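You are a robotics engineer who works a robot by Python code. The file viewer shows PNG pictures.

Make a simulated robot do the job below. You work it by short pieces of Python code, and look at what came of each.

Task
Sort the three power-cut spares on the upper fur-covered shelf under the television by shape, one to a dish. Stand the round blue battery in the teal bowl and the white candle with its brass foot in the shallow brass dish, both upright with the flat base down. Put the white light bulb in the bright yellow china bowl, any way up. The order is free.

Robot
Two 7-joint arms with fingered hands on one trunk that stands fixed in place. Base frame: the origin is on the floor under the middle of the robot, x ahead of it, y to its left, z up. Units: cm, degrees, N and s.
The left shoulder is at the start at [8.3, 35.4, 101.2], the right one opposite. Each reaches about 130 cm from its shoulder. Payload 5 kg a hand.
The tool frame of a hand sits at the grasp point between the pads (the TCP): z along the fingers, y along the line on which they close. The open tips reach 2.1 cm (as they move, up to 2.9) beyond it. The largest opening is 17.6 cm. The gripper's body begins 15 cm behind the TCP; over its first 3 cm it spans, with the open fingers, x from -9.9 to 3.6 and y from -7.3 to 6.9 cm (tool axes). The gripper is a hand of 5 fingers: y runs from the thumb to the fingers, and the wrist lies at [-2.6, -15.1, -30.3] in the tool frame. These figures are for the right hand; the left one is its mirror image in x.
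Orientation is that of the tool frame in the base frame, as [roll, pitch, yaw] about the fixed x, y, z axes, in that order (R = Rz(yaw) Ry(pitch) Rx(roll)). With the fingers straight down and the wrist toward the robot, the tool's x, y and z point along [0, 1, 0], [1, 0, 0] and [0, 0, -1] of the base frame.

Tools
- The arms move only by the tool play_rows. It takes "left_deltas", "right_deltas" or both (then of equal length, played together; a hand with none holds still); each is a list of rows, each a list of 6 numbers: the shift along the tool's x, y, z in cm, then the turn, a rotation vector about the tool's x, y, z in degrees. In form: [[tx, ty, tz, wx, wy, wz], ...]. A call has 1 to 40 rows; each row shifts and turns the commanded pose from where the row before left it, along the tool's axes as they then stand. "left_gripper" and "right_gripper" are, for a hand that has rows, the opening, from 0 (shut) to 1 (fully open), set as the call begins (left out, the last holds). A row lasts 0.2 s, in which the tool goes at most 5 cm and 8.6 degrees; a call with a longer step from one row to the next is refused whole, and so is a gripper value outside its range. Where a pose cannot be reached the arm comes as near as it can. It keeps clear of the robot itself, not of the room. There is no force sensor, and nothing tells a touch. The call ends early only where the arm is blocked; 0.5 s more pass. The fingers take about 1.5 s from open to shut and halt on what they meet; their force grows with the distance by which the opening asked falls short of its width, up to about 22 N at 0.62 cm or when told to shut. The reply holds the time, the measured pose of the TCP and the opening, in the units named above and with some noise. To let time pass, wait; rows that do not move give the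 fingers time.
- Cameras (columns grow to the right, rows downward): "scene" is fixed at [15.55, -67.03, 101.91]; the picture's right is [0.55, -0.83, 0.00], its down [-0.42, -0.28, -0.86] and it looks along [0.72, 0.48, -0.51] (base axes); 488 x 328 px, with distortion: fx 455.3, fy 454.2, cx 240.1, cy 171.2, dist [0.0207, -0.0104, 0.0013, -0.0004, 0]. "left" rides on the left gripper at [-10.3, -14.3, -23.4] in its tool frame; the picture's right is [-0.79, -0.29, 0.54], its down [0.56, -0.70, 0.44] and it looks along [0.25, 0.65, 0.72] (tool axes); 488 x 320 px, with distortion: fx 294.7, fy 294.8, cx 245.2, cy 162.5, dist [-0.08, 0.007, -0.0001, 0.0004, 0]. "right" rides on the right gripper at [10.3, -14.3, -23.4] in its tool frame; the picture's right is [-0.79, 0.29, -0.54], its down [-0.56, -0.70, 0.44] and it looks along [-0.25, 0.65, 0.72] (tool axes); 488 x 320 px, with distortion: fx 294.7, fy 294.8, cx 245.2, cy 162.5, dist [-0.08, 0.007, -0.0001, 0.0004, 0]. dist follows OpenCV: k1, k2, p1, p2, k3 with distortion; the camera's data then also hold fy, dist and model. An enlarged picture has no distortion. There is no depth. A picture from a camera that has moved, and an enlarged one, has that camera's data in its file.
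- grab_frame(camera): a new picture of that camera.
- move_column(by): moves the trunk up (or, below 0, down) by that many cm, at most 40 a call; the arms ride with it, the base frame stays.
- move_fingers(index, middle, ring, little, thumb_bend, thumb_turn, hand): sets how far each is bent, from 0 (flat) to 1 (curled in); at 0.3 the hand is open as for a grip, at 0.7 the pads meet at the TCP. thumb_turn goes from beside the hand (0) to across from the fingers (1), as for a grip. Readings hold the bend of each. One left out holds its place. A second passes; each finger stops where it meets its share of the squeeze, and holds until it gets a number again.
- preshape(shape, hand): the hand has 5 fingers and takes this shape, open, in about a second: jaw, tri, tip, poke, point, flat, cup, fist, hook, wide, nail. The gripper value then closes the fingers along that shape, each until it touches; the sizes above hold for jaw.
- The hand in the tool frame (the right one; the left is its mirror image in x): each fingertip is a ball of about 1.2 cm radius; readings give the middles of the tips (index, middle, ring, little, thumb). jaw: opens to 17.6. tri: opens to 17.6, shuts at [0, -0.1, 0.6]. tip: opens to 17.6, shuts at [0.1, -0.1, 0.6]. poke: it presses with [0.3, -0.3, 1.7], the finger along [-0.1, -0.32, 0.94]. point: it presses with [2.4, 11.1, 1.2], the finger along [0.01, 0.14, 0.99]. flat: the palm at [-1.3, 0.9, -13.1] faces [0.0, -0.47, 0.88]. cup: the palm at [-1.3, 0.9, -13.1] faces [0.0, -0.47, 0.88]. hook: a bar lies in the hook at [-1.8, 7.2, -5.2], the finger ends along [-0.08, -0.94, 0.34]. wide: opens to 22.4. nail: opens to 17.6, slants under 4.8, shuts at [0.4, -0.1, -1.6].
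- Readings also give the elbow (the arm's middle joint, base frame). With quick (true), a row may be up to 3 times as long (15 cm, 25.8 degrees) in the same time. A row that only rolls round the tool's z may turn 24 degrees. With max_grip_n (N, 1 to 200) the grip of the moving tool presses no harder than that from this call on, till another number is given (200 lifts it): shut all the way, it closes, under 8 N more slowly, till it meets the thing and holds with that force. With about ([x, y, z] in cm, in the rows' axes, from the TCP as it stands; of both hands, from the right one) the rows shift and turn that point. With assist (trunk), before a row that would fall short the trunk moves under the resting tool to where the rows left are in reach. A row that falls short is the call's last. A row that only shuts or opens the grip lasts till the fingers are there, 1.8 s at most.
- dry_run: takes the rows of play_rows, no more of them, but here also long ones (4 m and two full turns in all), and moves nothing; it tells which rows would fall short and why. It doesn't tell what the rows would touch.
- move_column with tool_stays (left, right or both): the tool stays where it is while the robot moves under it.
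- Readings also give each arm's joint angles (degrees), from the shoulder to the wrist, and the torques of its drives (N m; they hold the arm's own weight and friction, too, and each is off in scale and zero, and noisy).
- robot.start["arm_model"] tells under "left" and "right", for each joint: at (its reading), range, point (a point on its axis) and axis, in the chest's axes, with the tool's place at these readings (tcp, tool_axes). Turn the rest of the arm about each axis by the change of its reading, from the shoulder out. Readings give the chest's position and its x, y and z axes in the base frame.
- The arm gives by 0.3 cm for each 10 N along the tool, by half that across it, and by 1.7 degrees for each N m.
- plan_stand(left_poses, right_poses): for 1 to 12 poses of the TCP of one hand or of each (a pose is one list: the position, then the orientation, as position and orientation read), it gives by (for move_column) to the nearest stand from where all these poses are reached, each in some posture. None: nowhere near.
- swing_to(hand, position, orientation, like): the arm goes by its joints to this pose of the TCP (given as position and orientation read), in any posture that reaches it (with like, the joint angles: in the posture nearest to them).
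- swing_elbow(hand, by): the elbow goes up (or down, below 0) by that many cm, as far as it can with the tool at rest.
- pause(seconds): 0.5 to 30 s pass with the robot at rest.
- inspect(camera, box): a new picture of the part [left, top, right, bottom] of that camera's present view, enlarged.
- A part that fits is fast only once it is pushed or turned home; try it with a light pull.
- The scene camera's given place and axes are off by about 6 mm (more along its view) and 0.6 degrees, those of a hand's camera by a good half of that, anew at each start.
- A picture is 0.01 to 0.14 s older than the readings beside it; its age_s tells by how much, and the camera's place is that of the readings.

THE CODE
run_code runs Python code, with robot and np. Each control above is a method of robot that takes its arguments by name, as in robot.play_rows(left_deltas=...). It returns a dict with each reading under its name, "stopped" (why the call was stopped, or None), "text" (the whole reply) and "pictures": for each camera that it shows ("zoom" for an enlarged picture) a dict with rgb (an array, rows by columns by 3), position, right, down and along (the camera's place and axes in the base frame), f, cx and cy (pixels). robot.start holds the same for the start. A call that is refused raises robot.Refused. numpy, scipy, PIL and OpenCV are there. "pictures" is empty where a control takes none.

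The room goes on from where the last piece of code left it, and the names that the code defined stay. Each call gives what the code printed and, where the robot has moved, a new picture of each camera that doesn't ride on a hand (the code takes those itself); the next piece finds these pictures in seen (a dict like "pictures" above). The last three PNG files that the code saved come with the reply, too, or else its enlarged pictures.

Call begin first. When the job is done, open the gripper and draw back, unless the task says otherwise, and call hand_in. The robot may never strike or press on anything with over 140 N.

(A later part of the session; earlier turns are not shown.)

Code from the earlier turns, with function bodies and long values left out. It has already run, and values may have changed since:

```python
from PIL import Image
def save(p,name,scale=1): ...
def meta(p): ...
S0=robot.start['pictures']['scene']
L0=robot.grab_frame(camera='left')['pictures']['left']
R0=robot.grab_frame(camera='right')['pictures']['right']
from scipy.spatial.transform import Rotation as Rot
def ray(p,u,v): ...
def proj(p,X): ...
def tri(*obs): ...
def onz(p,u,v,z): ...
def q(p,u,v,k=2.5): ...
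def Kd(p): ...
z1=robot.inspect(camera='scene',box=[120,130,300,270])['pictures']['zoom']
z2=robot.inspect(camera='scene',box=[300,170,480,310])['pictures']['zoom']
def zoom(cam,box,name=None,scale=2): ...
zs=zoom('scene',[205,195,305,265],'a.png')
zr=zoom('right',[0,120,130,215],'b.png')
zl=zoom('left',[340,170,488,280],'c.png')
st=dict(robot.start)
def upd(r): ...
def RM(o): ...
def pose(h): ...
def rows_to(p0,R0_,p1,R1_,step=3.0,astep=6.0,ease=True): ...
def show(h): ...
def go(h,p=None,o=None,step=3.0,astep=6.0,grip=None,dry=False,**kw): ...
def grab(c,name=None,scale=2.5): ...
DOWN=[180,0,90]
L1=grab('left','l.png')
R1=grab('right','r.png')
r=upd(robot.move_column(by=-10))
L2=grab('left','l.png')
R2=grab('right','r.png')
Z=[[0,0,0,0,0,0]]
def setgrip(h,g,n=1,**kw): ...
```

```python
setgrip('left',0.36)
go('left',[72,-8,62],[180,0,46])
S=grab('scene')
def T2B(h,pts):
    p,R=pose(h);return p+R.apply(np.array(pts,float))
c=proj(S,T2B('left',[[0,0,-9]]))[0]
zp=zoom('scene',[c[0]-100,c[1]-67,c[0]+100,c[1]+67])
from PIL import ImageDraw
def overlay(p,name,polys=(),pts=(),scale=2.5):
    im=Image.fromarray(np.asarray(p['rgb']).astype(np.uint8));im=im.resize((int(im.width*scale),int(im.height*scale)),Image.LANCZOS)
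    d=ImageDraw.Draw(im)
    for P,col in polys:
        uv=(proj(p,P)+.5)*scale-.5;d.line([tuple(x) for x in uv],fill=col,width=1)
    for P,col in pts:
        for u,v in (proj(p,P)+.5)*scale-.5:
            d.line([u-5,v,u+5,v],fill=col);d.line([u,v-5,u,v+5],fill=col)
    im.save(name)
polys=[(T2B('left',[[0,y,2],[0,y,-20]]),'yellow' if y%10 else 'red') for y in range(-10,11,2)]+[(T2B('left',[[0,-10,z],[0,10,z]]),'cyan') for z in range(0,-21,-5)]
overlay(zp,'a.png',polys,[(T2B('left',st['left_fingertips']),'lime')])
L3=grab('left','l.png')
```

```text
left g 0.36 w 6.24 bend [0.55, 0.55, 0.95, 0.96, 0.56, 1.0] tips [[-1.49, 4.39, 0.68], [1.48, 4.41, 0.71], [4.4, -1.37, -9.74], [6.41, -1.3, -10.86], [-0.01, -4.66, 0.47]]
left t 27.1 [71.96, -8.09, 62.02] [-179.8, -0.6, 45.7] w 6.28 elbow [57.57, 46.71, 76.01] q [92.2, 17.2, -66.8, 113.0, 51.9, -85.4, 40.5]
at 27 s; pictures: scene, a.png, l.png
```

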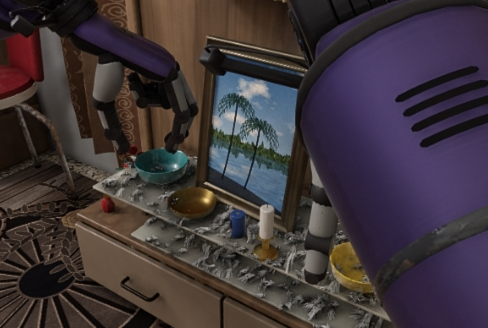

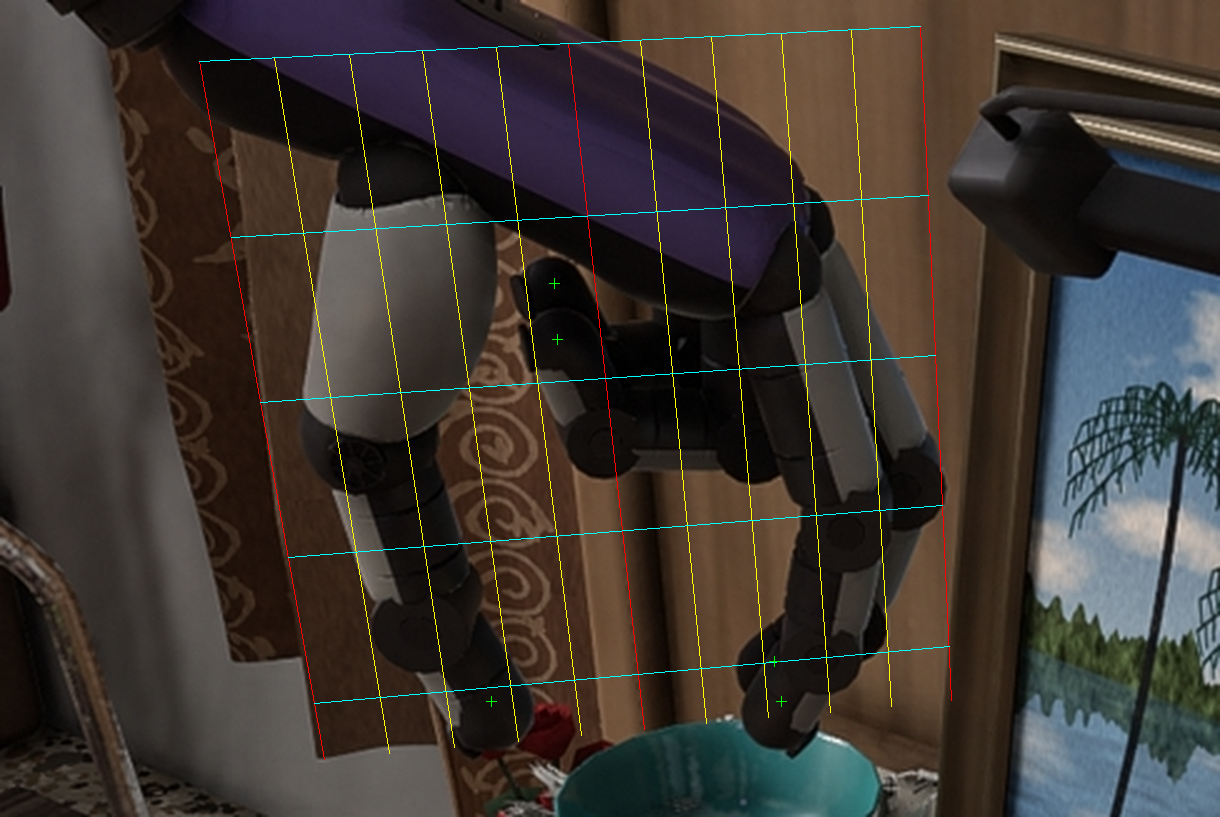

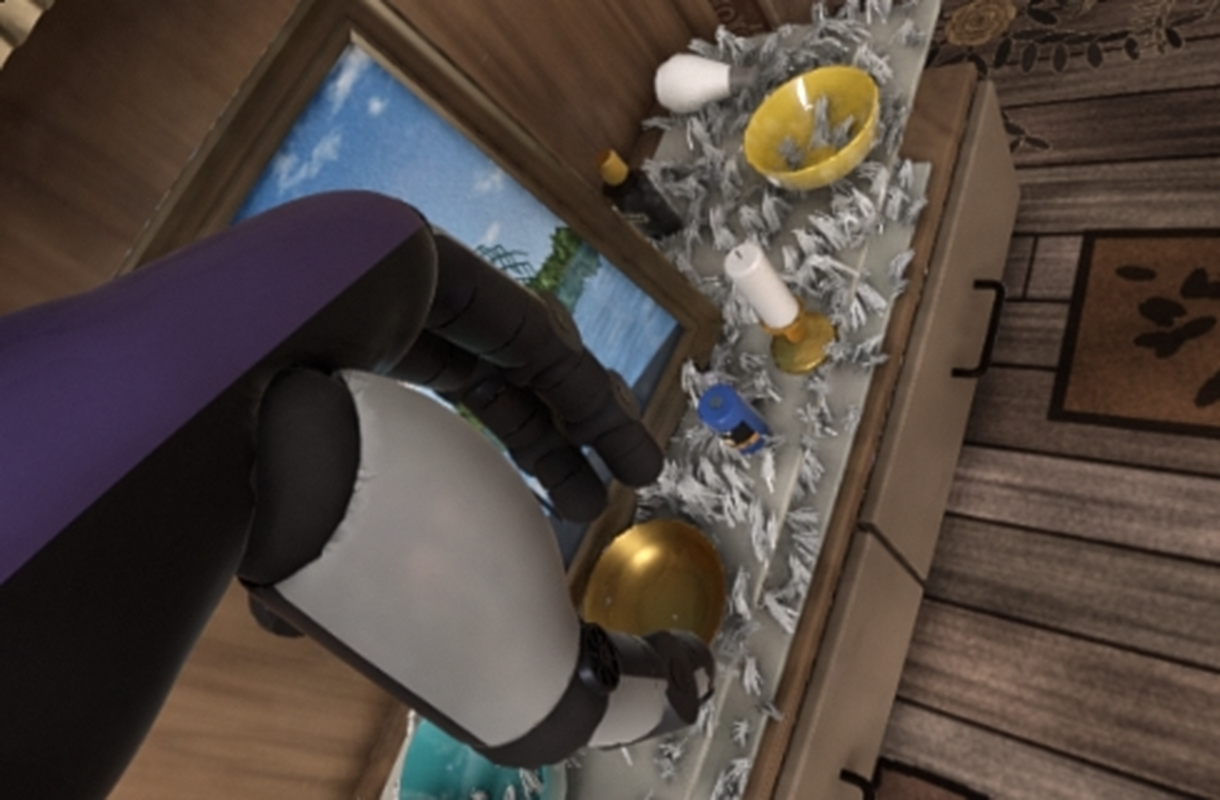

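```python
zl3=zoom('left',[245,85,365,195],'a.png',2.5)
zr2=zoom('right',[0,0,200,150],'b.png',2.5)
zs2=zoom('scene',[170,150,320,265],'c.png',2.5)
```

```text
at 27 s; pictures: a.png, b.png, c.png
```

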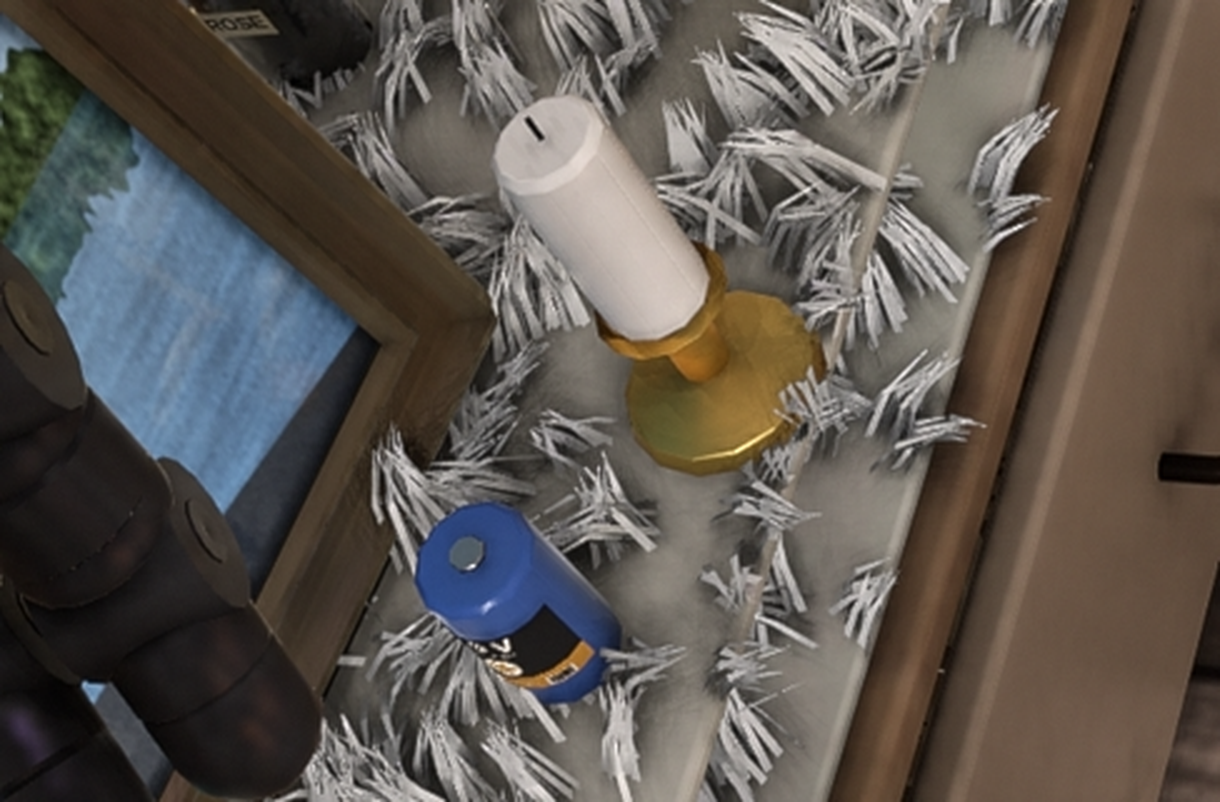

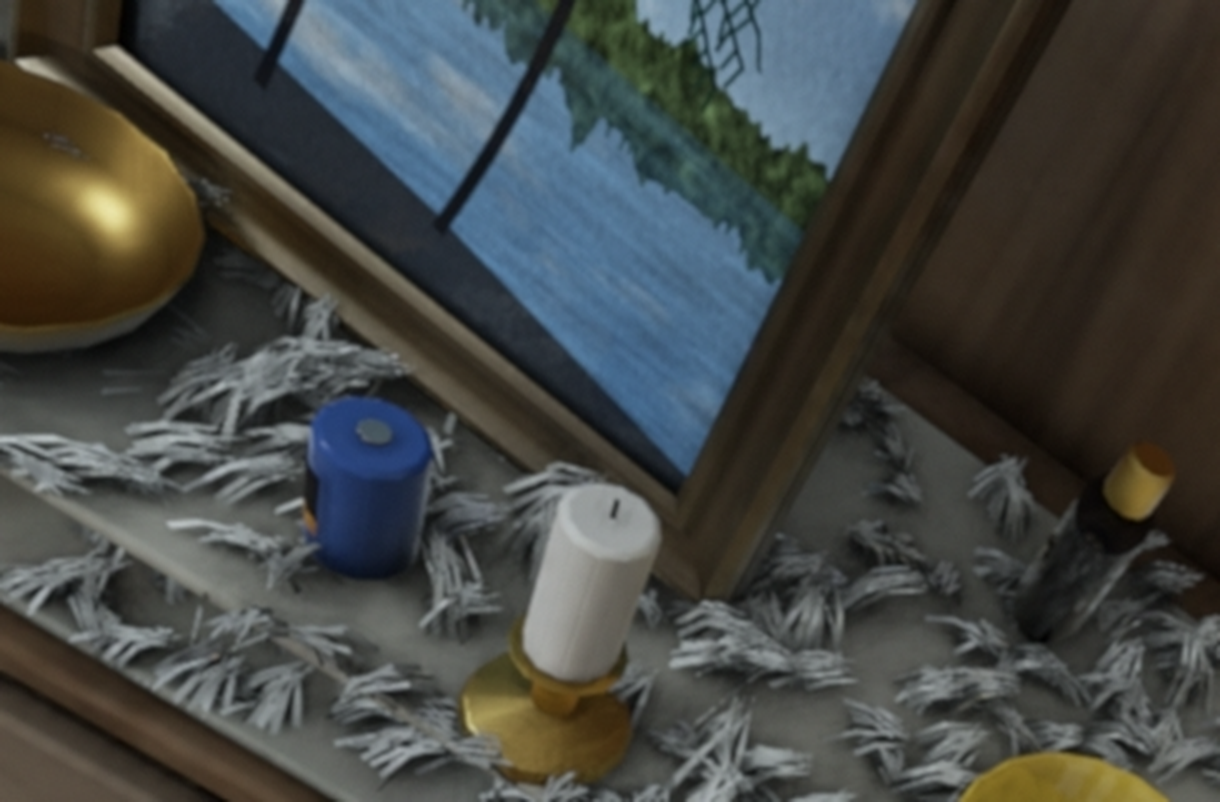

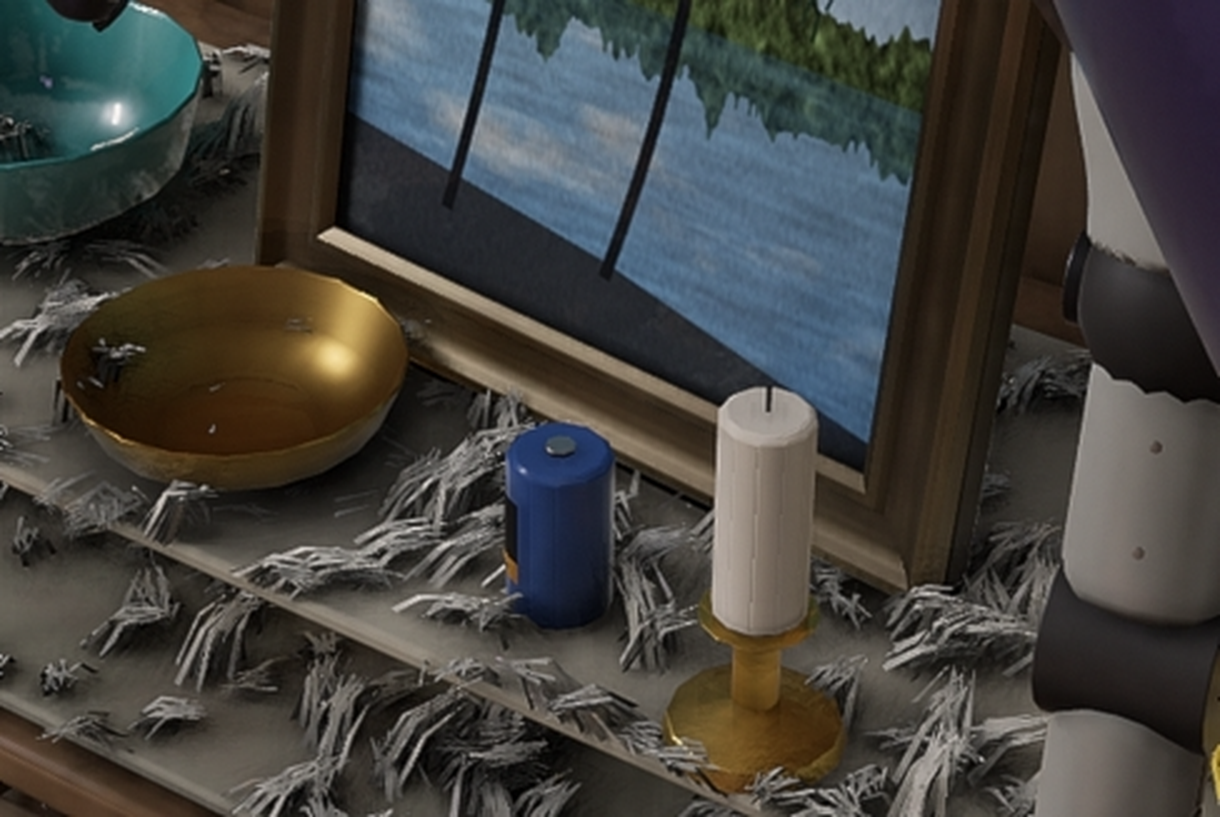

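```python
from scipy.optimize import least_squares
def tag(p,c): p['cam']=c; return p
for p in (S0,zs,zs2,zp,z1,z2,S): tag(p,'scene')
for p in (L0,L1,L2,L3,zl,zl3): tag(p,'left')
for p in (R0,R1,R2,zr,zr2): tag(p,'right')
OBS={
'nub':[q(zs,328,163,2),q(zr,142,146,2),q(zl,786,110,2),q(L1,1008,403),q(R1,136,285),q(L2,986,333),q(zl3,466,553),q(zr2,373,431),q(zs2,560,445)],
'wick':[q(zs,604,120,2),q(zr,436,294,2),q(L1,1131,309),q(L2,1126,211),q(zl3,539,138),q(zr2,613,517),q(zs2,769,411)],
'palm1':[q(zs2,448,207),q(zr2,260,84),q(L0,919,457),q(L1,813,398),q(L2,766,338),q(R1,100,133),q(zl,196,68,2)],
'palm2':[q(zs2,605,278),q(zr2,440,231),q(L0,1017,408),q(L1,891,356),q(L2,855,286),q(R0,79,236),q(R1,167,190)],
'inBR':[q(zs2,865,492),q(zr2,676,527),q(zl3,385,346),q(zr,590,203,2),q(zs,730,229,2)],
'inBL':[q(zs2,319,238),q(zr2,97,55),q(zl,88,201,2)],
'TL':[q(S0,518,91),q(L0,529,165),q(L1,464,153),q(L2,333,20)],
'inTL':[q(L0,599,176),q(L1,519,157),q(L2,396,26),q(S0,537,123)],
'bottle':[q(L1,1090,71),q(zr2,1155,461),q(L3,607,157)],
'palm1top':[q(L0,838,238),q(L1,721,208),q(L2,641,97),q(S0,592,255)],
'palm2top':[q(L0,990,225),q(L1,842,195),q(L2,788,84),q(S0,650,321),q(R0,150,75),q(R1,247,50)],
'bulbc':[q(L3,682,83),q(R0,571,455),q(R1,590,395),q(z2,347,155,1)],
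}
CORR={c:np.zeros(6) for c in ('scene','left','right')}
def cor(p,C=None):
    C=CORR if C is None else C
    x=C[p['cam']];B=np.array([p['right'],p['down'],p['along']],float).T
    B2=B@Rot.from_rotvec(np.radians(x[3:])).as_matrix()
    d=dict(p);d['position']=np.array(p['position'])+B@x[:3];d['right'],d['down'],d['along']=B2.T
    return d
FIX=[]  # (pic,u,v,X,sigma_px)
def BA(verbose=True):
    global CORR,PTS
    names=list(OBS);X0=np.array([tri(*OBS[n])[0] for n in names])
    cams=['scene','left','right']
    def res(x,det=False):
        C={c:x[6*i:6*i+6] for i,c in enumerate(cams)};P=x[18:].reshape(-1,3);out=[];dd={}
        for n,X in zip(names,P):
            e_=[]
            for p,u,v in OBS[n]:
                e=(proj(cor(p,C),X)[0]-[u,v])/p['f']
                sig=np.hypot(0.6/p['f'],0.0017 if p['cam']!='scene' else 0.0005)*(3 if n=='bulbc' else 1)
                out+=list(e/sig);e_.append(round(float(np.linalg.norm(e)*np.linalg.norm(X-p['position'])),2))
            dd[n]=e_
        for p,u,v,X,s in FIX: out+=list((proj(cor(p,C),X)[0]-[u,v])/s)
        for c in cams:
            s=np.array([.5,.5,.9,.5,.5,.5]) if c=='scene' else np.array([.3,.3,.5,.3,.3,.3])
            out+=list(C[c]/s)
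        return dd if det else np.array(out)
    sol=least_squares(res,np.concatenate([np.zeros(18),X0.ravel()]),loss='soft_l1')
    CORR={c:sol.x[6*i:6*i+6] for i,c in enumerate(cams)};PTS=dict(zip(names,sol.x[18:].reshape(-1,3)))
    cov=np.linalg.inv(sol.jac.T@sol.jac);sd=np.sqrt(np.diag(cov))
    dd=res(sol.x,True)
    if verbose:
        for c in cams: print(c,np.round(CORR[c],2))
        for i,n in enumerate(names): print(n,np.round(PTS[n],2),'sd',np.round(sd[18+3*i:21+3*i],2),dd[n])
BA()
```

```text
scene [ 0.35 -0.27  0.62  0.11 -0.06 -0.23]
left [-0.16  0.01  0.54 -0.01  0.04  0.  ]
right [ 0.25 -0.01  0.91 -0.16  0.33  0.  ]
nub [ 82.93 -22.17  44.43] sd [0.14 0.15 0.41] [0.02, 0.09, 0.02, 0.13, 0.17, 0.21, 0.02, 0.06, 0.02]
wick [ 81.18 -30.38  49.88] sd [0.15 0.17 0.4 ] [0.02, 0.04, 0.08, 0.09, 0.02, 0.02, 0.02]
palm1 [ 92.32 -11.21  44.44] sd [0.18 0.16 0.45] [0.05, 0.1, 0.09, 0.09, 0.11, 0.36, 0.07]
palm2 [ 91.67 -18.08  44.37] sd [0.2  0.17 0.46] [0.04, 0.05, 0.14, 0.11, 0.19, 0.25, 0.18]
inBR [ 89.26 -29.36  41.63] sd [0.21 0.19 0.44] [0.09, 0.39, 0.52, 0.22, 0.01]
inBL [91.56 -6.14 41.73] sd [0.19 0.16 0.47] [0.05, 0.08, 0.05]
TL [97.8  -3.9  76.38] sd [0.38 0.21 0.45] [0.13, 0.06, 0.1, 0.15]
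inTL [97.4  -6.06 74.14] sd [0.35 0.2  0.45] [0.13, 0.09, 0.09, 0.11]
bottle [ 99.88 -42.27  49.  ] sd [0.34 0.24 0.48] [0.13, 0.03, 0.38]
palm1top [ 95.14 -13.59  63.9 ] sd [0.28 0.18 0.45] [0.11, 0.1, 0.06, 0.05]
palm2top [ 93.88 -20.46  59.69] sd [0.21 0.17 0.43] [0.23, 0.08, 0.1, 0.08, 0.32, 0.11]
bulbc [102.76 -58.84  41.14] sd [0.67 0.36 0.71] [0.3, 0.24, 0.31, 0.04]
at 27 s; pictures: none, as the robot has not moved
```

```python
zl3b=tag(zoom('left',[235,0,365,90],'a.png',2.5),'left')
upd(robot.preshape(shape='tri',hand='right'))
setgrip('right',0.5)
go('right',[86,-64,60],[165,0,125],dry=True)
```

```text
right g 0.5 w 8.68 bend [0.5, 0.5, 0.95, 0.96, 0.5, 1.0] tips [[1.49, 5.63, 0.64], [-1.53, 5.65, 0.58], [-4.32, -1.18, -9.62], [-6.22, -1.4, -10.81], [0.0, -5.69, 0.51]]
every row is in reach
right fingertips at the last pose, as now bent (base frame): [[89.7, -59.6, 60.7], [91.4, -62.1, 60.8], [85.4, -69.7, 69.0], [86.1, -71.6, 70.0], [81.5, -67.1, 58.0]]
at 30 s; pictures: scene, a.png
```

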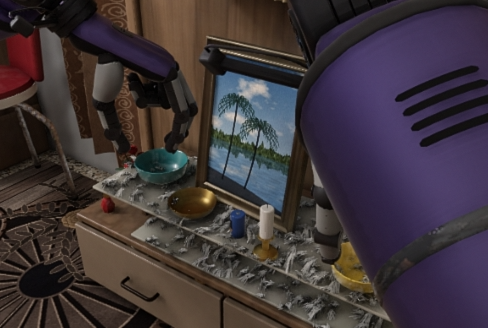

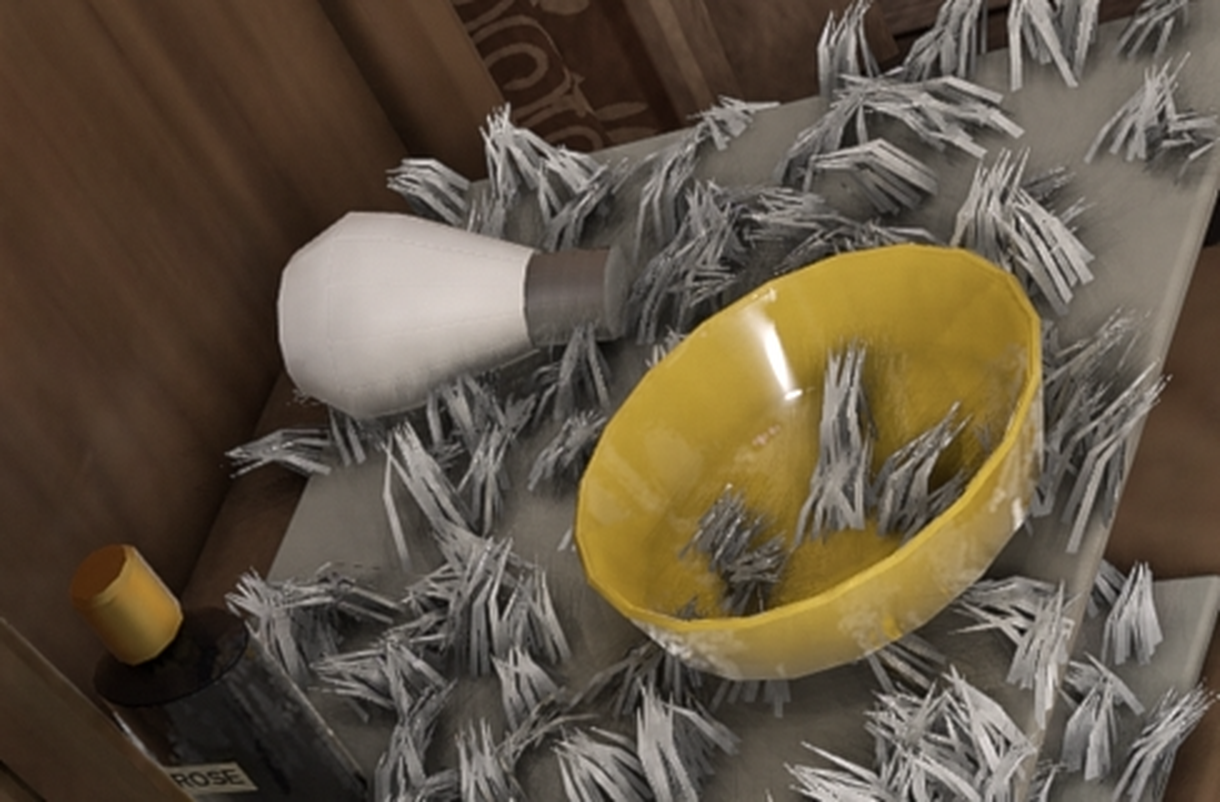

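```python
go('right',[86,-64,60],[165,0,125],step=2.5,astep=5)
R3=tag(grab('right','r.png'),'right')
```

```text
right t 33.3 [86.0, -63.85, 60.04] [165.1, 0.0, 124.9] w 8.78 elbow [24.61, -78.39, 69.32] q [45.7, 60.1, -2.5, 92.6, 87.7, -67.0, -31.3]
at 33 s; pictures: scene, r.png
```

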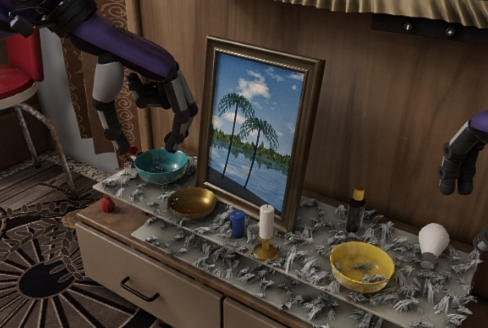

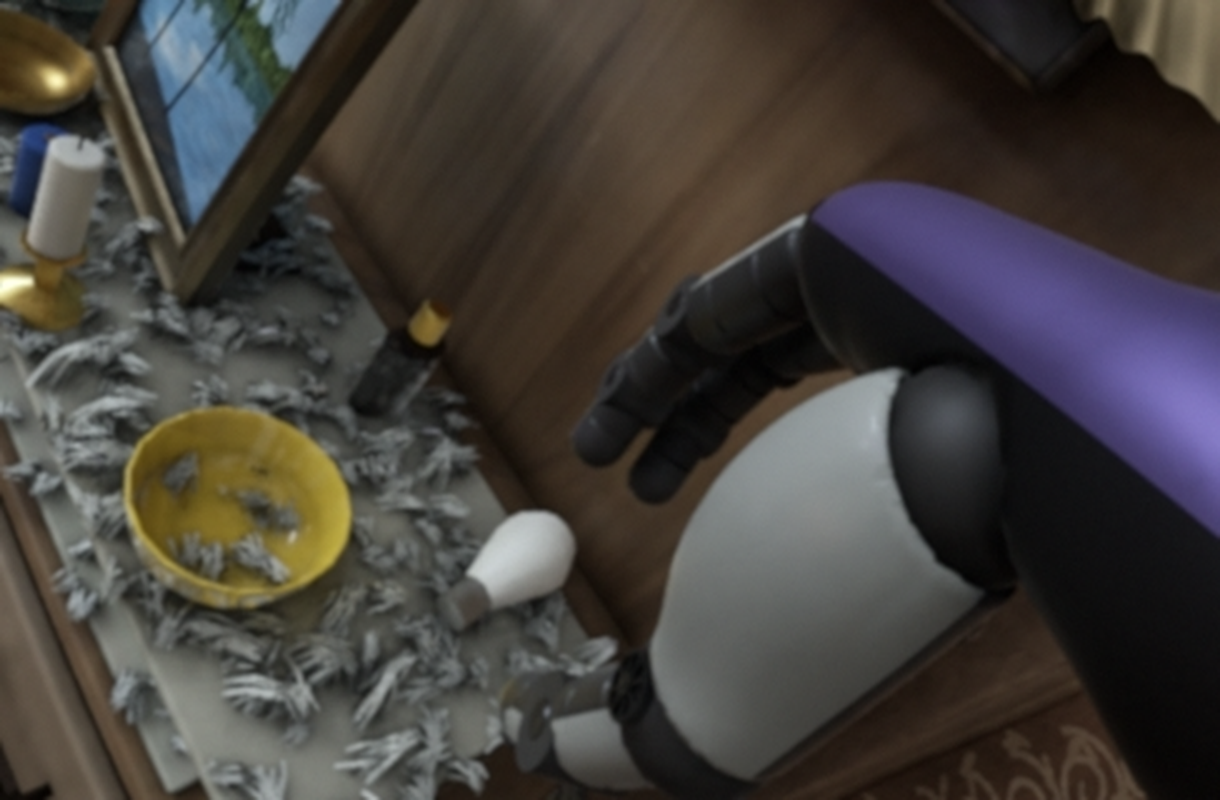

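```python
zr3=tag(zoom('right',[140,110,270,270],'a.png',2.5),'right')
zr3c=tag(zoom('right',[0,0,130,135],'b.png',2.5),'right')
zs3=tag(zoom('scene',[320,180,488,300],'c.png',2.5),'scene')
```

```text
at 33 s; pictures: a.png, b.png, c.png
```

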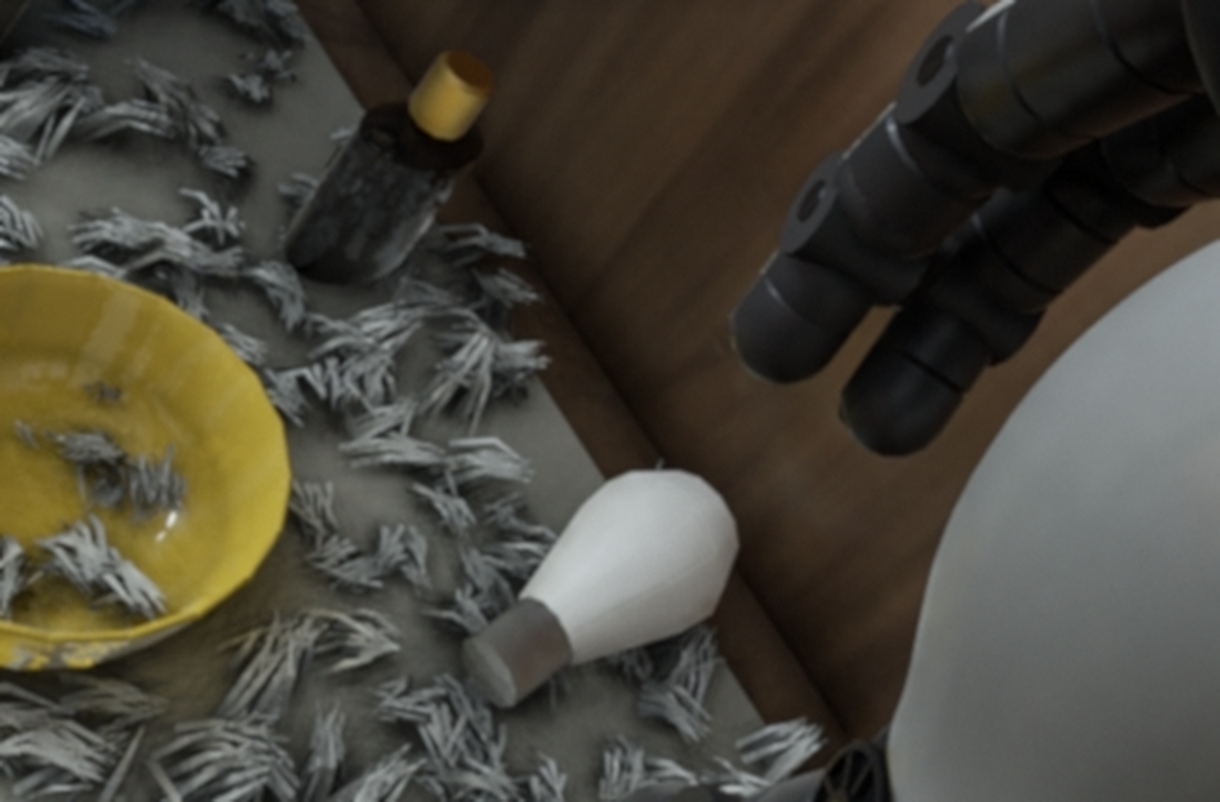

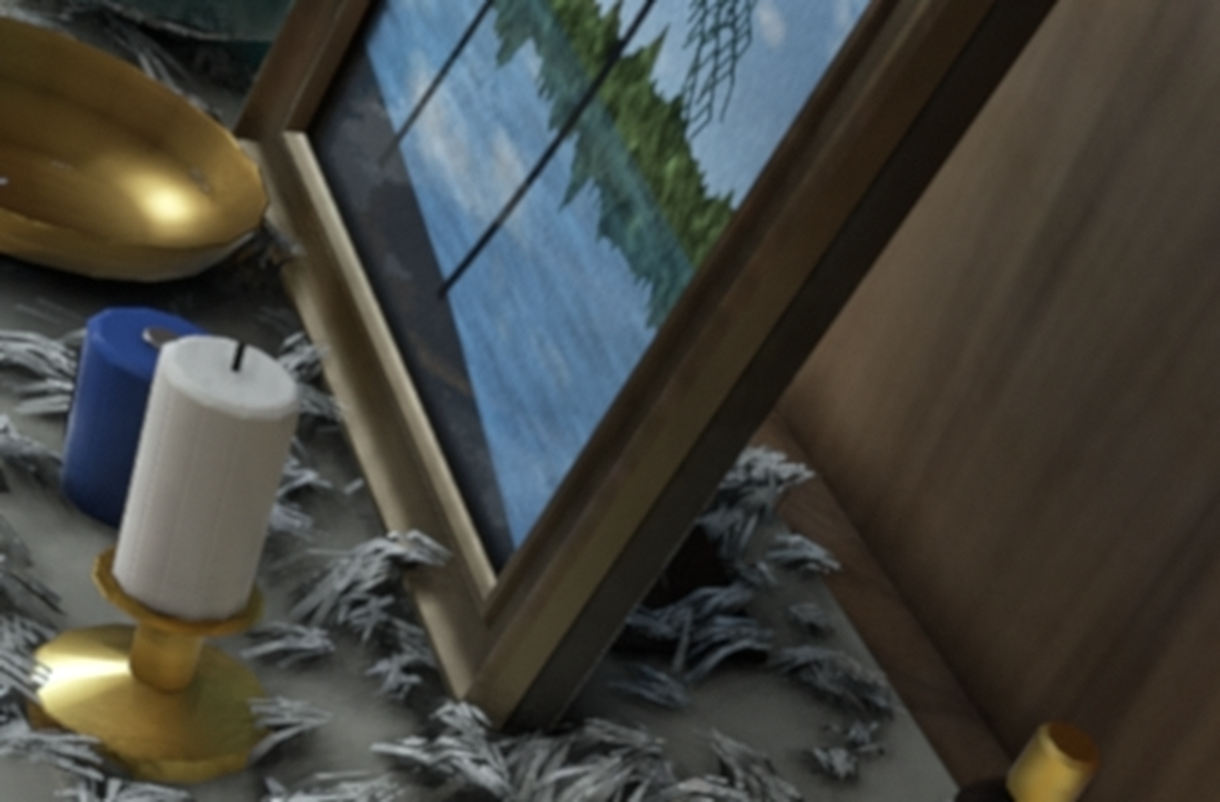

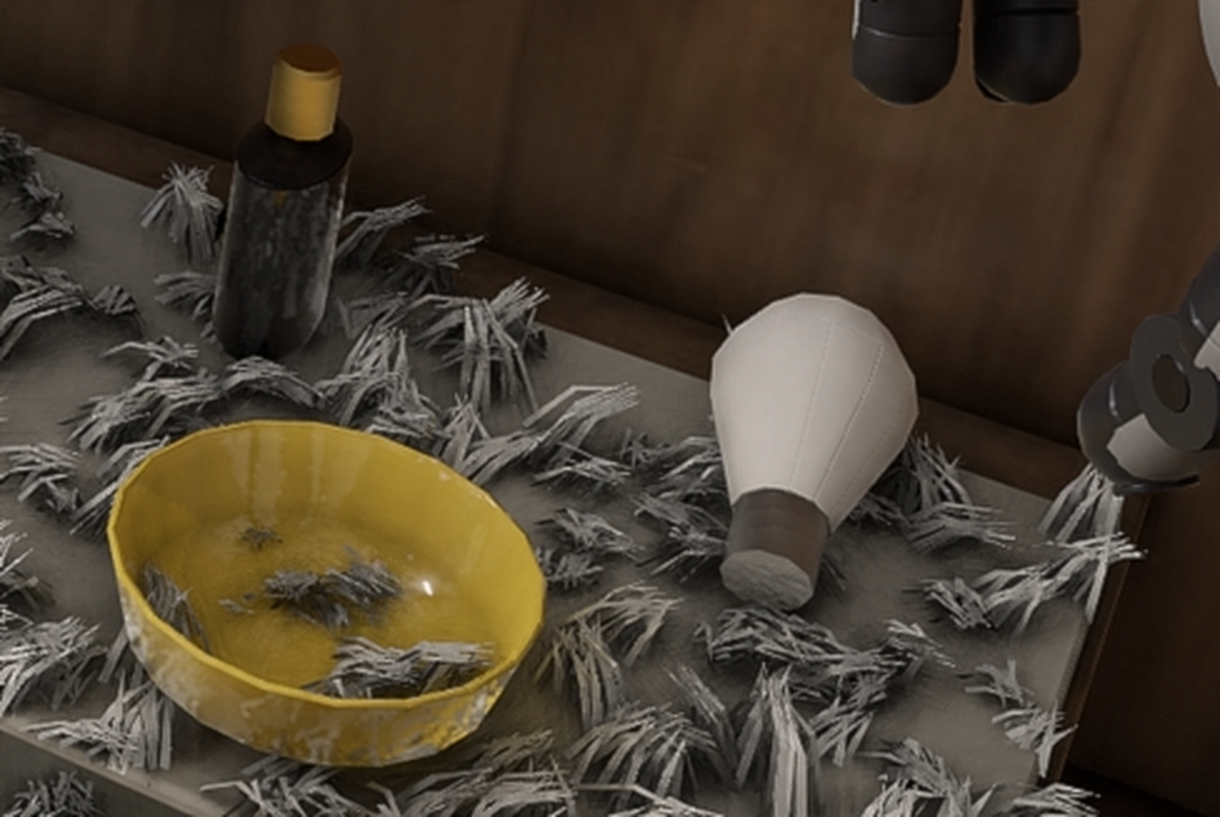

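```python
tips=T2B('right',st['right_fingertips'])
print((proj(cor(zs3),tips[[0,1,4]])+.5)*2.5-.5, (proj(cor(zr3),tips[[0,1,4]])+.5)*2.5-.5)
print((proj(zs3,tips[[0,1,4]])+.5)*2.5-.5, (proj(zr3,tips[[0,1,4]])+.5)*2.5-.5)
OBS['wick'].append(q(zr3c,236,370))
OBS['palm2'].append(q(zr3c,441,295))
OBS['palm1'].append(q(zr3c,382,160))
OBS['inBL'].append(q(zr3c,284,133))
OBS['inBR']=[q(zs2,865,492),q(zs,730,229,2),q(zr3c,484,603),q(zl3,385,346)]
OBS['bottle']+= [q(zr3,468,72),q(zs3,309,60),q(zl3b,103,573)]
OBS['bulbbase']=[q(zr3,487,672),q(zs3,766,579),q(zl3b,616,292)]
OBS['bulbc']=[q(zr3,652,553),q(zs3,814,395),q(zl3b,375,313)]
BA()
```

```text
[[ 881.29795861   37.83976851]
 [1002.31667243   34.53387655]
 [1122.14531557  410.34114429]] [[778.08230593 321.28443628]
 [888.1940025  393.52529273]
 [650.58142938 866.33461512]]
[[ 880.76845189   14.7583213 ]
 [1000.69185985   11.01032669]
 [1120.66957432  381.34561433]] [[798.3908798  323.15536702]
 [905.25593312 393.54453285]
 [678.72518199 848.30080902]]
scene [ 0.14 -0.35  0.73  0.29 -0.05 -0.21]
left [-0.22 -0.06  0.09  0.04 -0.03  0.09]
right [ 0.38 -0.04  0.53 -0.2   0.21  0.15]
nub [ 82.64 -22.12  45.06] sd [0.1  0.12 0.27] [0.02, 0.07, 0.01, 0.14, 0.2, 0.24, 0.12, 0.14, 0.0]
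wick [ 80.84 -30.31  50.5 ] sd [0.09 0.13 0.27] [0.02, 0.05, 0.1, 0.05, 0.11, 0.1, 0.02, 0.1]
palm1 [ 91.96 -11.26  45.15] sd [0.12 0.12 0.3 ] [0.05, 0.18, 0.09, 0.08, 0.09, 0.27, 0.04, 0.19]
palm2 [ 91.27 -18.09  45.09] sd [0.11 0.12 0.29] [0.03, 0.17, 0.07, 0.11, 0.17, 0.24, 0.14, 0.06]
inBR [ 89.13 -29.15  42.18] sd [0.16 0.14 0.28] [0.05, 0.04, 0.17, 0.38]
inBL [91.27 -6.18 42.4 ] sd [0.12 0.13 0.31] [0.07, 0.21, 0.04, 0.05]
TL [97.42 -4.03 76.9 ] sd [0.38 0.17 0.36] [0.14, 0.07, 0.09, 0.21]
inTL [97.02 -6.18 74.65] sd [0.31 0.16 0.35] [0.11, 0.11, 0.08, 0.1]
bottle [ 99.6  -42.2   49.32] sd [0.14 0.16 0.3 ] [0.31, 0.04, 0.25, 0.04, 0.02, 0.11]
palm1top [ 94.75 -13.66  64.47] sd [0.27 0.14 0.35] [0.14, 0.11, 0.1, 0.07]
palm2top [ 93.52 -20.48  60.25] sd [0.16 0.13 0.32] [0.21, 0.07, 0.15, 0.09, 0.32, 0.11]
bulbc [101.86 -58.64  41.77] sd [0.47 0.25 0.48] [0.07, 0.05, 0.09]
bulbbase [ 94.52 -59.39  40.11] sd [0.18 0.2  0.34] [0.01, 0.01, 0.03]
at 33 s; pictures: none, as the robot has not moved
```

```python
def fix(p,u,v,X,s=0.15,k=2.5):
    _,u,v=q(p,u,v,k);X=np.array(X);FIX.append((p,u,v,X,s/np.linalg.norm(X-p['position'])*p['f']))
FIX.clear()
fix(zs3,905,50,tips[0]);fix(zs3,1027,48,tips[1])
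fix(zr3,782,330,tips[0]);fix(zr3,893,401,tips[1])
tl=T2B('left',st['left_fingertips'])
fix(zp,781,709,tl[0]);fix(zp,493,712,tl[4],0.25)
fix(L3,634,458,tl[0],0.2);fix(L3,580,494,tl[1],0.2)
BA()
def fitcircle(views,c0,r0):
    def res(x):
        out=[]
        for p,pts,k in views:
            pc=cor(p)
            for u,v in pts:
                _,uu,vv=q(p,u,v,k);o,r=ray(pc,uu,vv);X=o+r*(x[2]-o[2])/r[2]
                out.append(np.linalg.norm(X[:2]-x[:2])-x[3])
        return out
    s=least_squares(res,list(c0)+[r0]);return np.round(s.x,2),round(float(np.std(s.fun)),2)
print('yellow',fitcircle([(zs3,[(108,525),(160,450),(260,421),(380,436),(490,495),(545,585),(520,665),(420,703),(300,699),(170,640)],2.5),(zl3b,[(574,530),(615,415),(715,315),(830,257),(925,244),(1010,275),(1041,370),(990,475),(880,570),(760,622),(640,625)],2.5),(zr3,[(20,265),(130,283),(230,345),(290,470),(255,570),(130,638),(20,633)],2.5)],[84,-49,43],6))
print('brass',fitcircle([(zs2,[(62,370),(95,310),(200,270),(300,268),(385,305),(409,355),(370,420),(250,460),(130,445)],2.5),(zl,[(82,360),(125,240),(270,178),(410,218),(498,350),(470,490),(330,560),(190,540)],2)],[83,-8,42],5))
print('teal',fitcircle([(z1,[(67,78),(90,52),(135,41),(175,49),(192,68),(170,92),(120,101),(82,95)],1),(L0,[(617,610),(640,550),(700,517),(765,548),(783,610),(755,675),(690,698),(635,665)],2.5)],[91,7,44],6))
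```

```text
scene [ 0.01 -0.26  1.14  0.23 -0.04 -0.38]
left [-0.05  0.13  0.34  0.01 -0.12 -0.  ]
right [ 0.19 -0.21  0.73 -0.3   0.18 -0.04]
nub [ 82.65 -22.02  44.82] sd [0.09 0.08 0.14] [0.02, 0.09, 0.03, 0.13, 0.2, 0.23, 0.13, 0.13, 0.01]
wick [ 80.86 -30.18  50.28] sd [0.08 0.07 0.12] [0.02, 0.08, 0.09, 0.01, 0.13, 0.07, 0.02, 0.13]
palm1 [ 91.93 -11.16  44.88] sd [0.11 0.09 0.18] [0.05, 0.19, 0.08, 0.08, 0.08, 0.26, 0.02, 0.18]
palm2 [ 91.25 -17.99  44.84] sd [0.11 0.09 0.16] [0.03, 0.16, 0.05, 0.12, 0.16, 0.26, 0.13, 0.06]
inBR [ 89.14 -29.02  41.96] sd [0.16 0.1  0.16] [0.05, 0.04, 0.2, 0.38]
inBL [91.24 -6.1  42.12] sd [0.12 0.11 0.19] [0.06, 0.21, 0.02, 0.03]
TL [97.33 -3.93 76.59] sd [0.39 0.14 0.21] [0.17, 0.09, 0.11, 0.21]
inTL [96.9  -6.09 74.37] sd [0.28 0.13 0.19] [0.08, 0.13, 0.07, 0.14]
bottle [ 99.61 -42.01  49.12] sd [0.14 0.09 0.15] [0.29, 0.02, 0.25, 0.05, 0.02, 0.13]
palm1top [ 94.69 -13.55  64.2 ] sd [0.27 0.11 0.21] [0.14, 0.11, 0.11, 0.09]
palm2top [ 93.49 -20.36  59.98] sd [0.16 0.09 0.18] [0.2, 0.06, 0.17, 0.09, 0.37, 0.1]
bulbc [101.95 -58.43  41.59] sd [0.46 0.17 0.4 ] [0.05, 0.03, 0.05]
bulbbase [ 94.61 -59.2   39.93] sd [0.18 0.09 0.21] [0.02, 0.01, 0.01]
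yellow (array([ 84.55, -49.07,  43.16,   5.94]), 0.04)
brass (array([84.13, -8.15, 41.88,  5.72]), 0.06)
teal (array([91.48,  7.91, 44.33,  6.83]), 0.15)
at 33 s; pictures: none, as the robot has not moved
```

```python
def Rb(az,tilt): return Rot.from_euler('z',az,degrees=True)*Rot.from_euler('y',-tilt,degrees=True)*RM([180,0,180])
Rpick=Rb(6,20);Pb=np.array([97.7,-58.85,41.3])
print(Rpick.as_euler('xyz',degrees=True),Rpick.as_matrix().round(2))
hov=Pb+np.array([-2,0,11])
p0,R0_=pose('right')
rows=rows_to(p0,R0_,hov,Rpick,3,6)+rows_to(hov,Rpick,Pb,Rpick,3,6)
print(robot.dry_run(right_deltas=rows)['text'])
```

```text
[-180.   20. -174.] [[-0.93 -0.1   0.34]
 [-0.1   0.99  0.04]
 [-0.34  0.   -0.94]]
every row is in reach
right fingertips at the last pose, as now bent (base frame): [[96.0, -53.6, 40.1], [98.7, -53.3, 41.2], [98.6, -60.1, 51.9], [100.1, -60.3, 53.6], [98.5, -64.8, 40.8]]
at 33 s; pictures: scene
```

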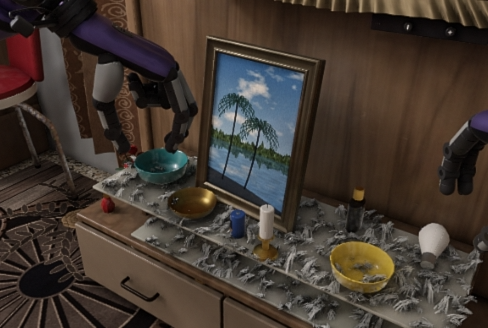

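```python
go('right',hov,Rpick,step=2,astep=5,grip=0.42)
def circ(c,r,n=None,N=32):
    a=np.linspace(0,2*np.pi,N+1);n=np.array([0,0,1.]) if n is None else np.array(n,float)/np.linalg.norm(n)
    u=np.cross(n,[1,0,0] if abs(n[0])<.9 else [0,1,0]);u/=np.linalg.norm(u);v=np.cross(n,u)
    return np.array(c)+r*(np.outer(np.cos(a),u)+np.outer(np.sin(a),v))
def zat(cam,X,half,name=None):
    p=tag(grab(cam),cam);c=proj(cor(p),X)[0];H,W=p['rgb'].shape[:2]
    w=half;h=half*H/W
    l=min(max(c[0]-w,0),W-2*w);t=min(max(c[1]-h,0),H-2*h)
    return tag(zoom(cam,[l,t,l+2*w,t+2*h],name,2.5),cam)
gc=PTS['bulbc'];bb=PTS['bulbbase'];ax=(bb-gc)/np.linalg.norm(bb-gc)
bulbpoly=[(circ(gc,3,ax),'red'),(circ(bb,1.3,ax),'red'),(circ(gc+5.1*ax,1.4,ax),'red'),(np.array([gc,bb]),'red')]
zr4=zat('right',(gc+bb)/2+[0,0,3],100)
overlay(cor(zr4),'a.png',bulbpoly,[(T2B('right',st['right_fingertips']),'lime')])
zs4=zat('scene',(gc+bb)/2+[0,0,5],80)
overlay(cor(zs4),'b.png',bulbpoly,[(T2B('right',st['right_fingertips']),'lime')])
zl4=zat('left',(gc+bb)/2+[0,0,5],70)
overlay(cor(zl4),'c.png',bulbpoly,[(T2B('right',st['right_fingertips']),'lime')])
```

```text
right t 37.7 [95.71, -59.02, 52.13] [179.7, 20.1, -174.1] w 7.41 elbow [43.7, -68.65, 71.64] q [75.9, 43.0, -24.1, 60.1, 86.9, -92.9, -100.8]
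at 38 s; pictures: scene, a.png, b.png, c.png
```

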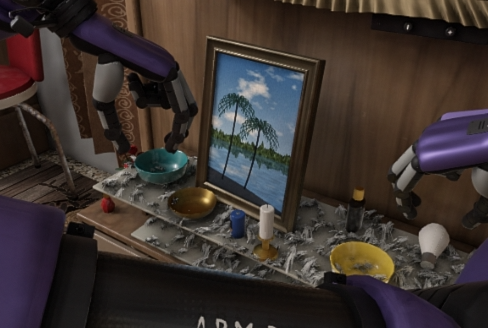

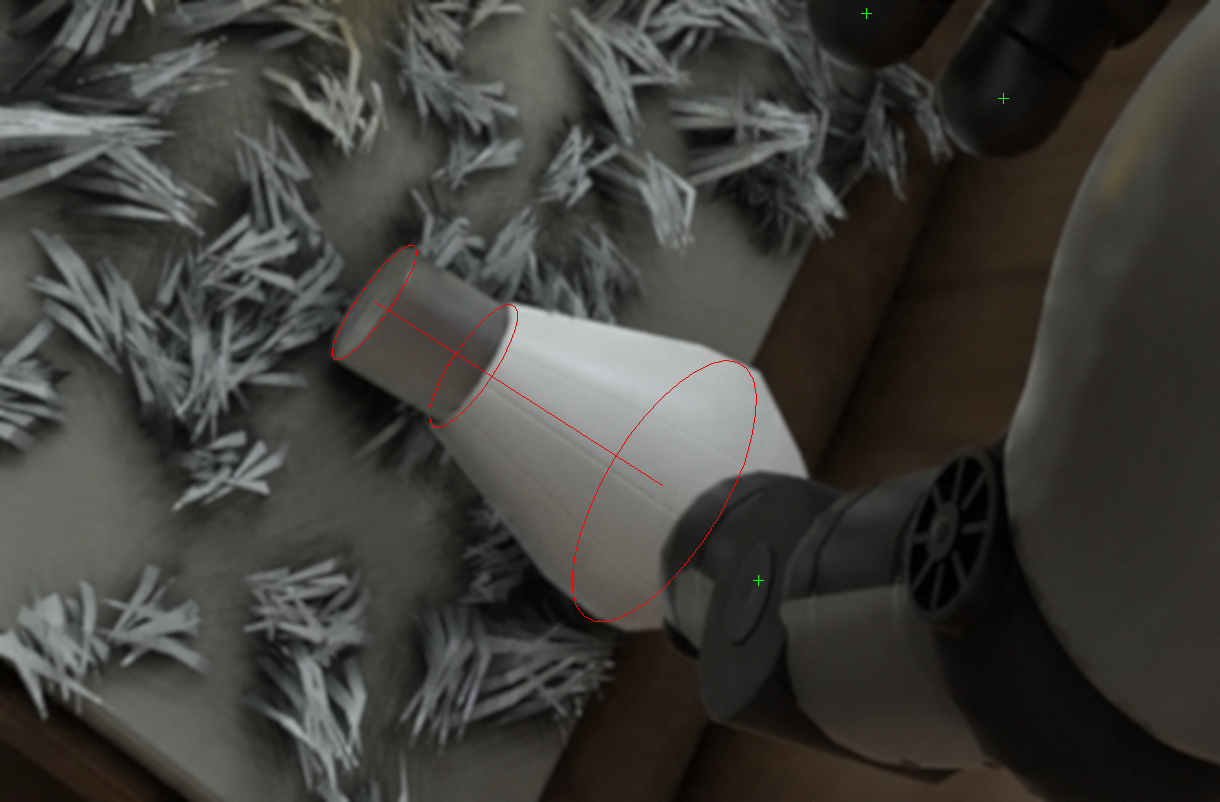

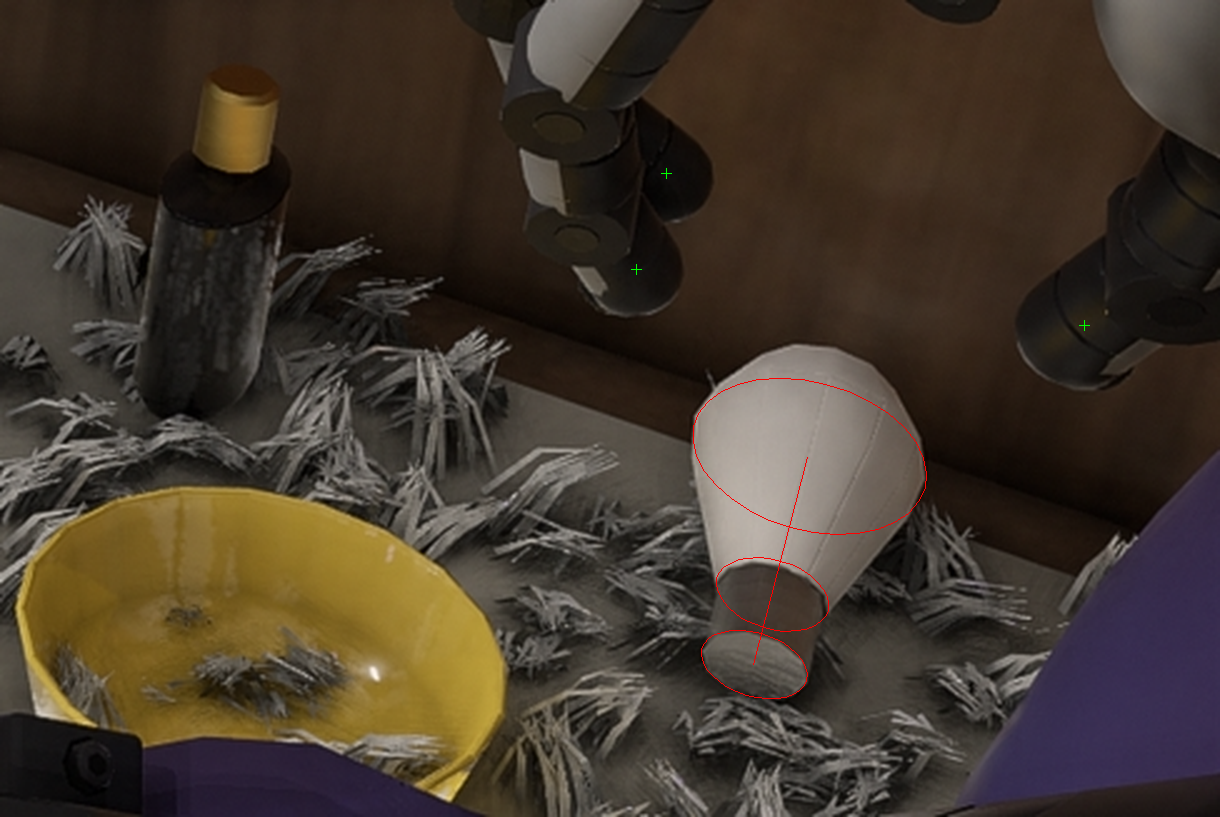

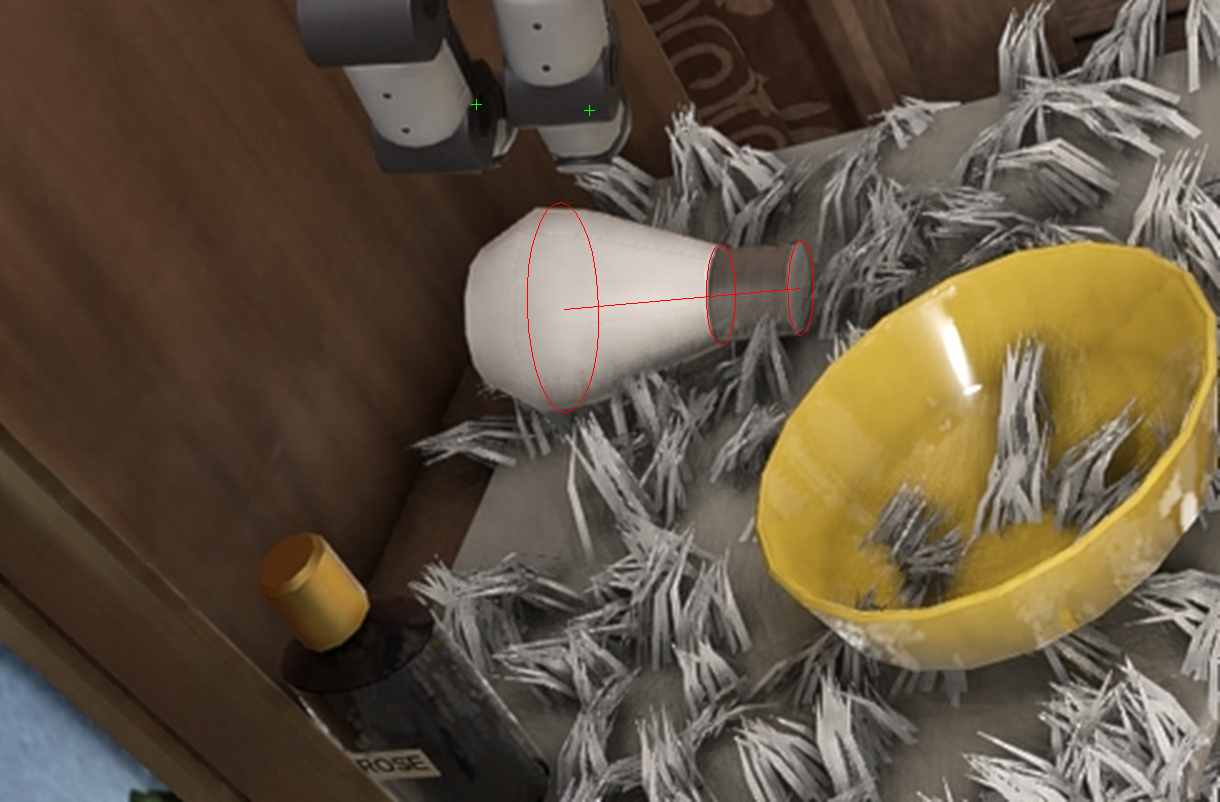

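```python
go('right',Pb+[-0.3,0,2.5],Rpick,step=1.5)
go('right',Pb,Rpick,step=0.6)
print(T2B('right',st['right_fingertips']).round(2))
def look3(X,polys=(),h='right',halves=(100,70,60)):
    out={}
    for cam,nm,hf in zip(('right','scene','left'),('a.png','b.png','c.png'),halves):
        if not hf: continue
        z=zat(cam,X,hf);out[cam]=z
        overlay(cor(z),nm,polys,[(T2B(h,st[h+'_fingertips']),'lime')])
    return out
V=look3((gc+bb)/2+[0,0,1],bulbpoly)
```

```text
right t 39.9 [97.44, -58.91, 43.99] [-179.9, 20.2, -174.0] w 7.41 elbow [44.89, -65.95, 69.85] q [74.7, 39.4, -24.9, 51.9, 84.4, -89.0, -108.2]
right t 41.7 [97.54, -58.88, 41.45] [179.8, 19.6, -173.9] w 7.42 elbow [45.51, -64.98, 69.21] q [74.8, 38.1, -25.2, 48.5, 83.9, -88.3, -110.5]
[[ 95.84 -54.1   40.2 ]
 [ 98.64 -53.81  41.41]
 [ 98.45 -60.15  52.07]
 [ 99.92 -60.07  53.72]
 [ 98.29 -63.92  41.07]]
at 42 s; pictures: scene, a.png, b.png, c.png
```

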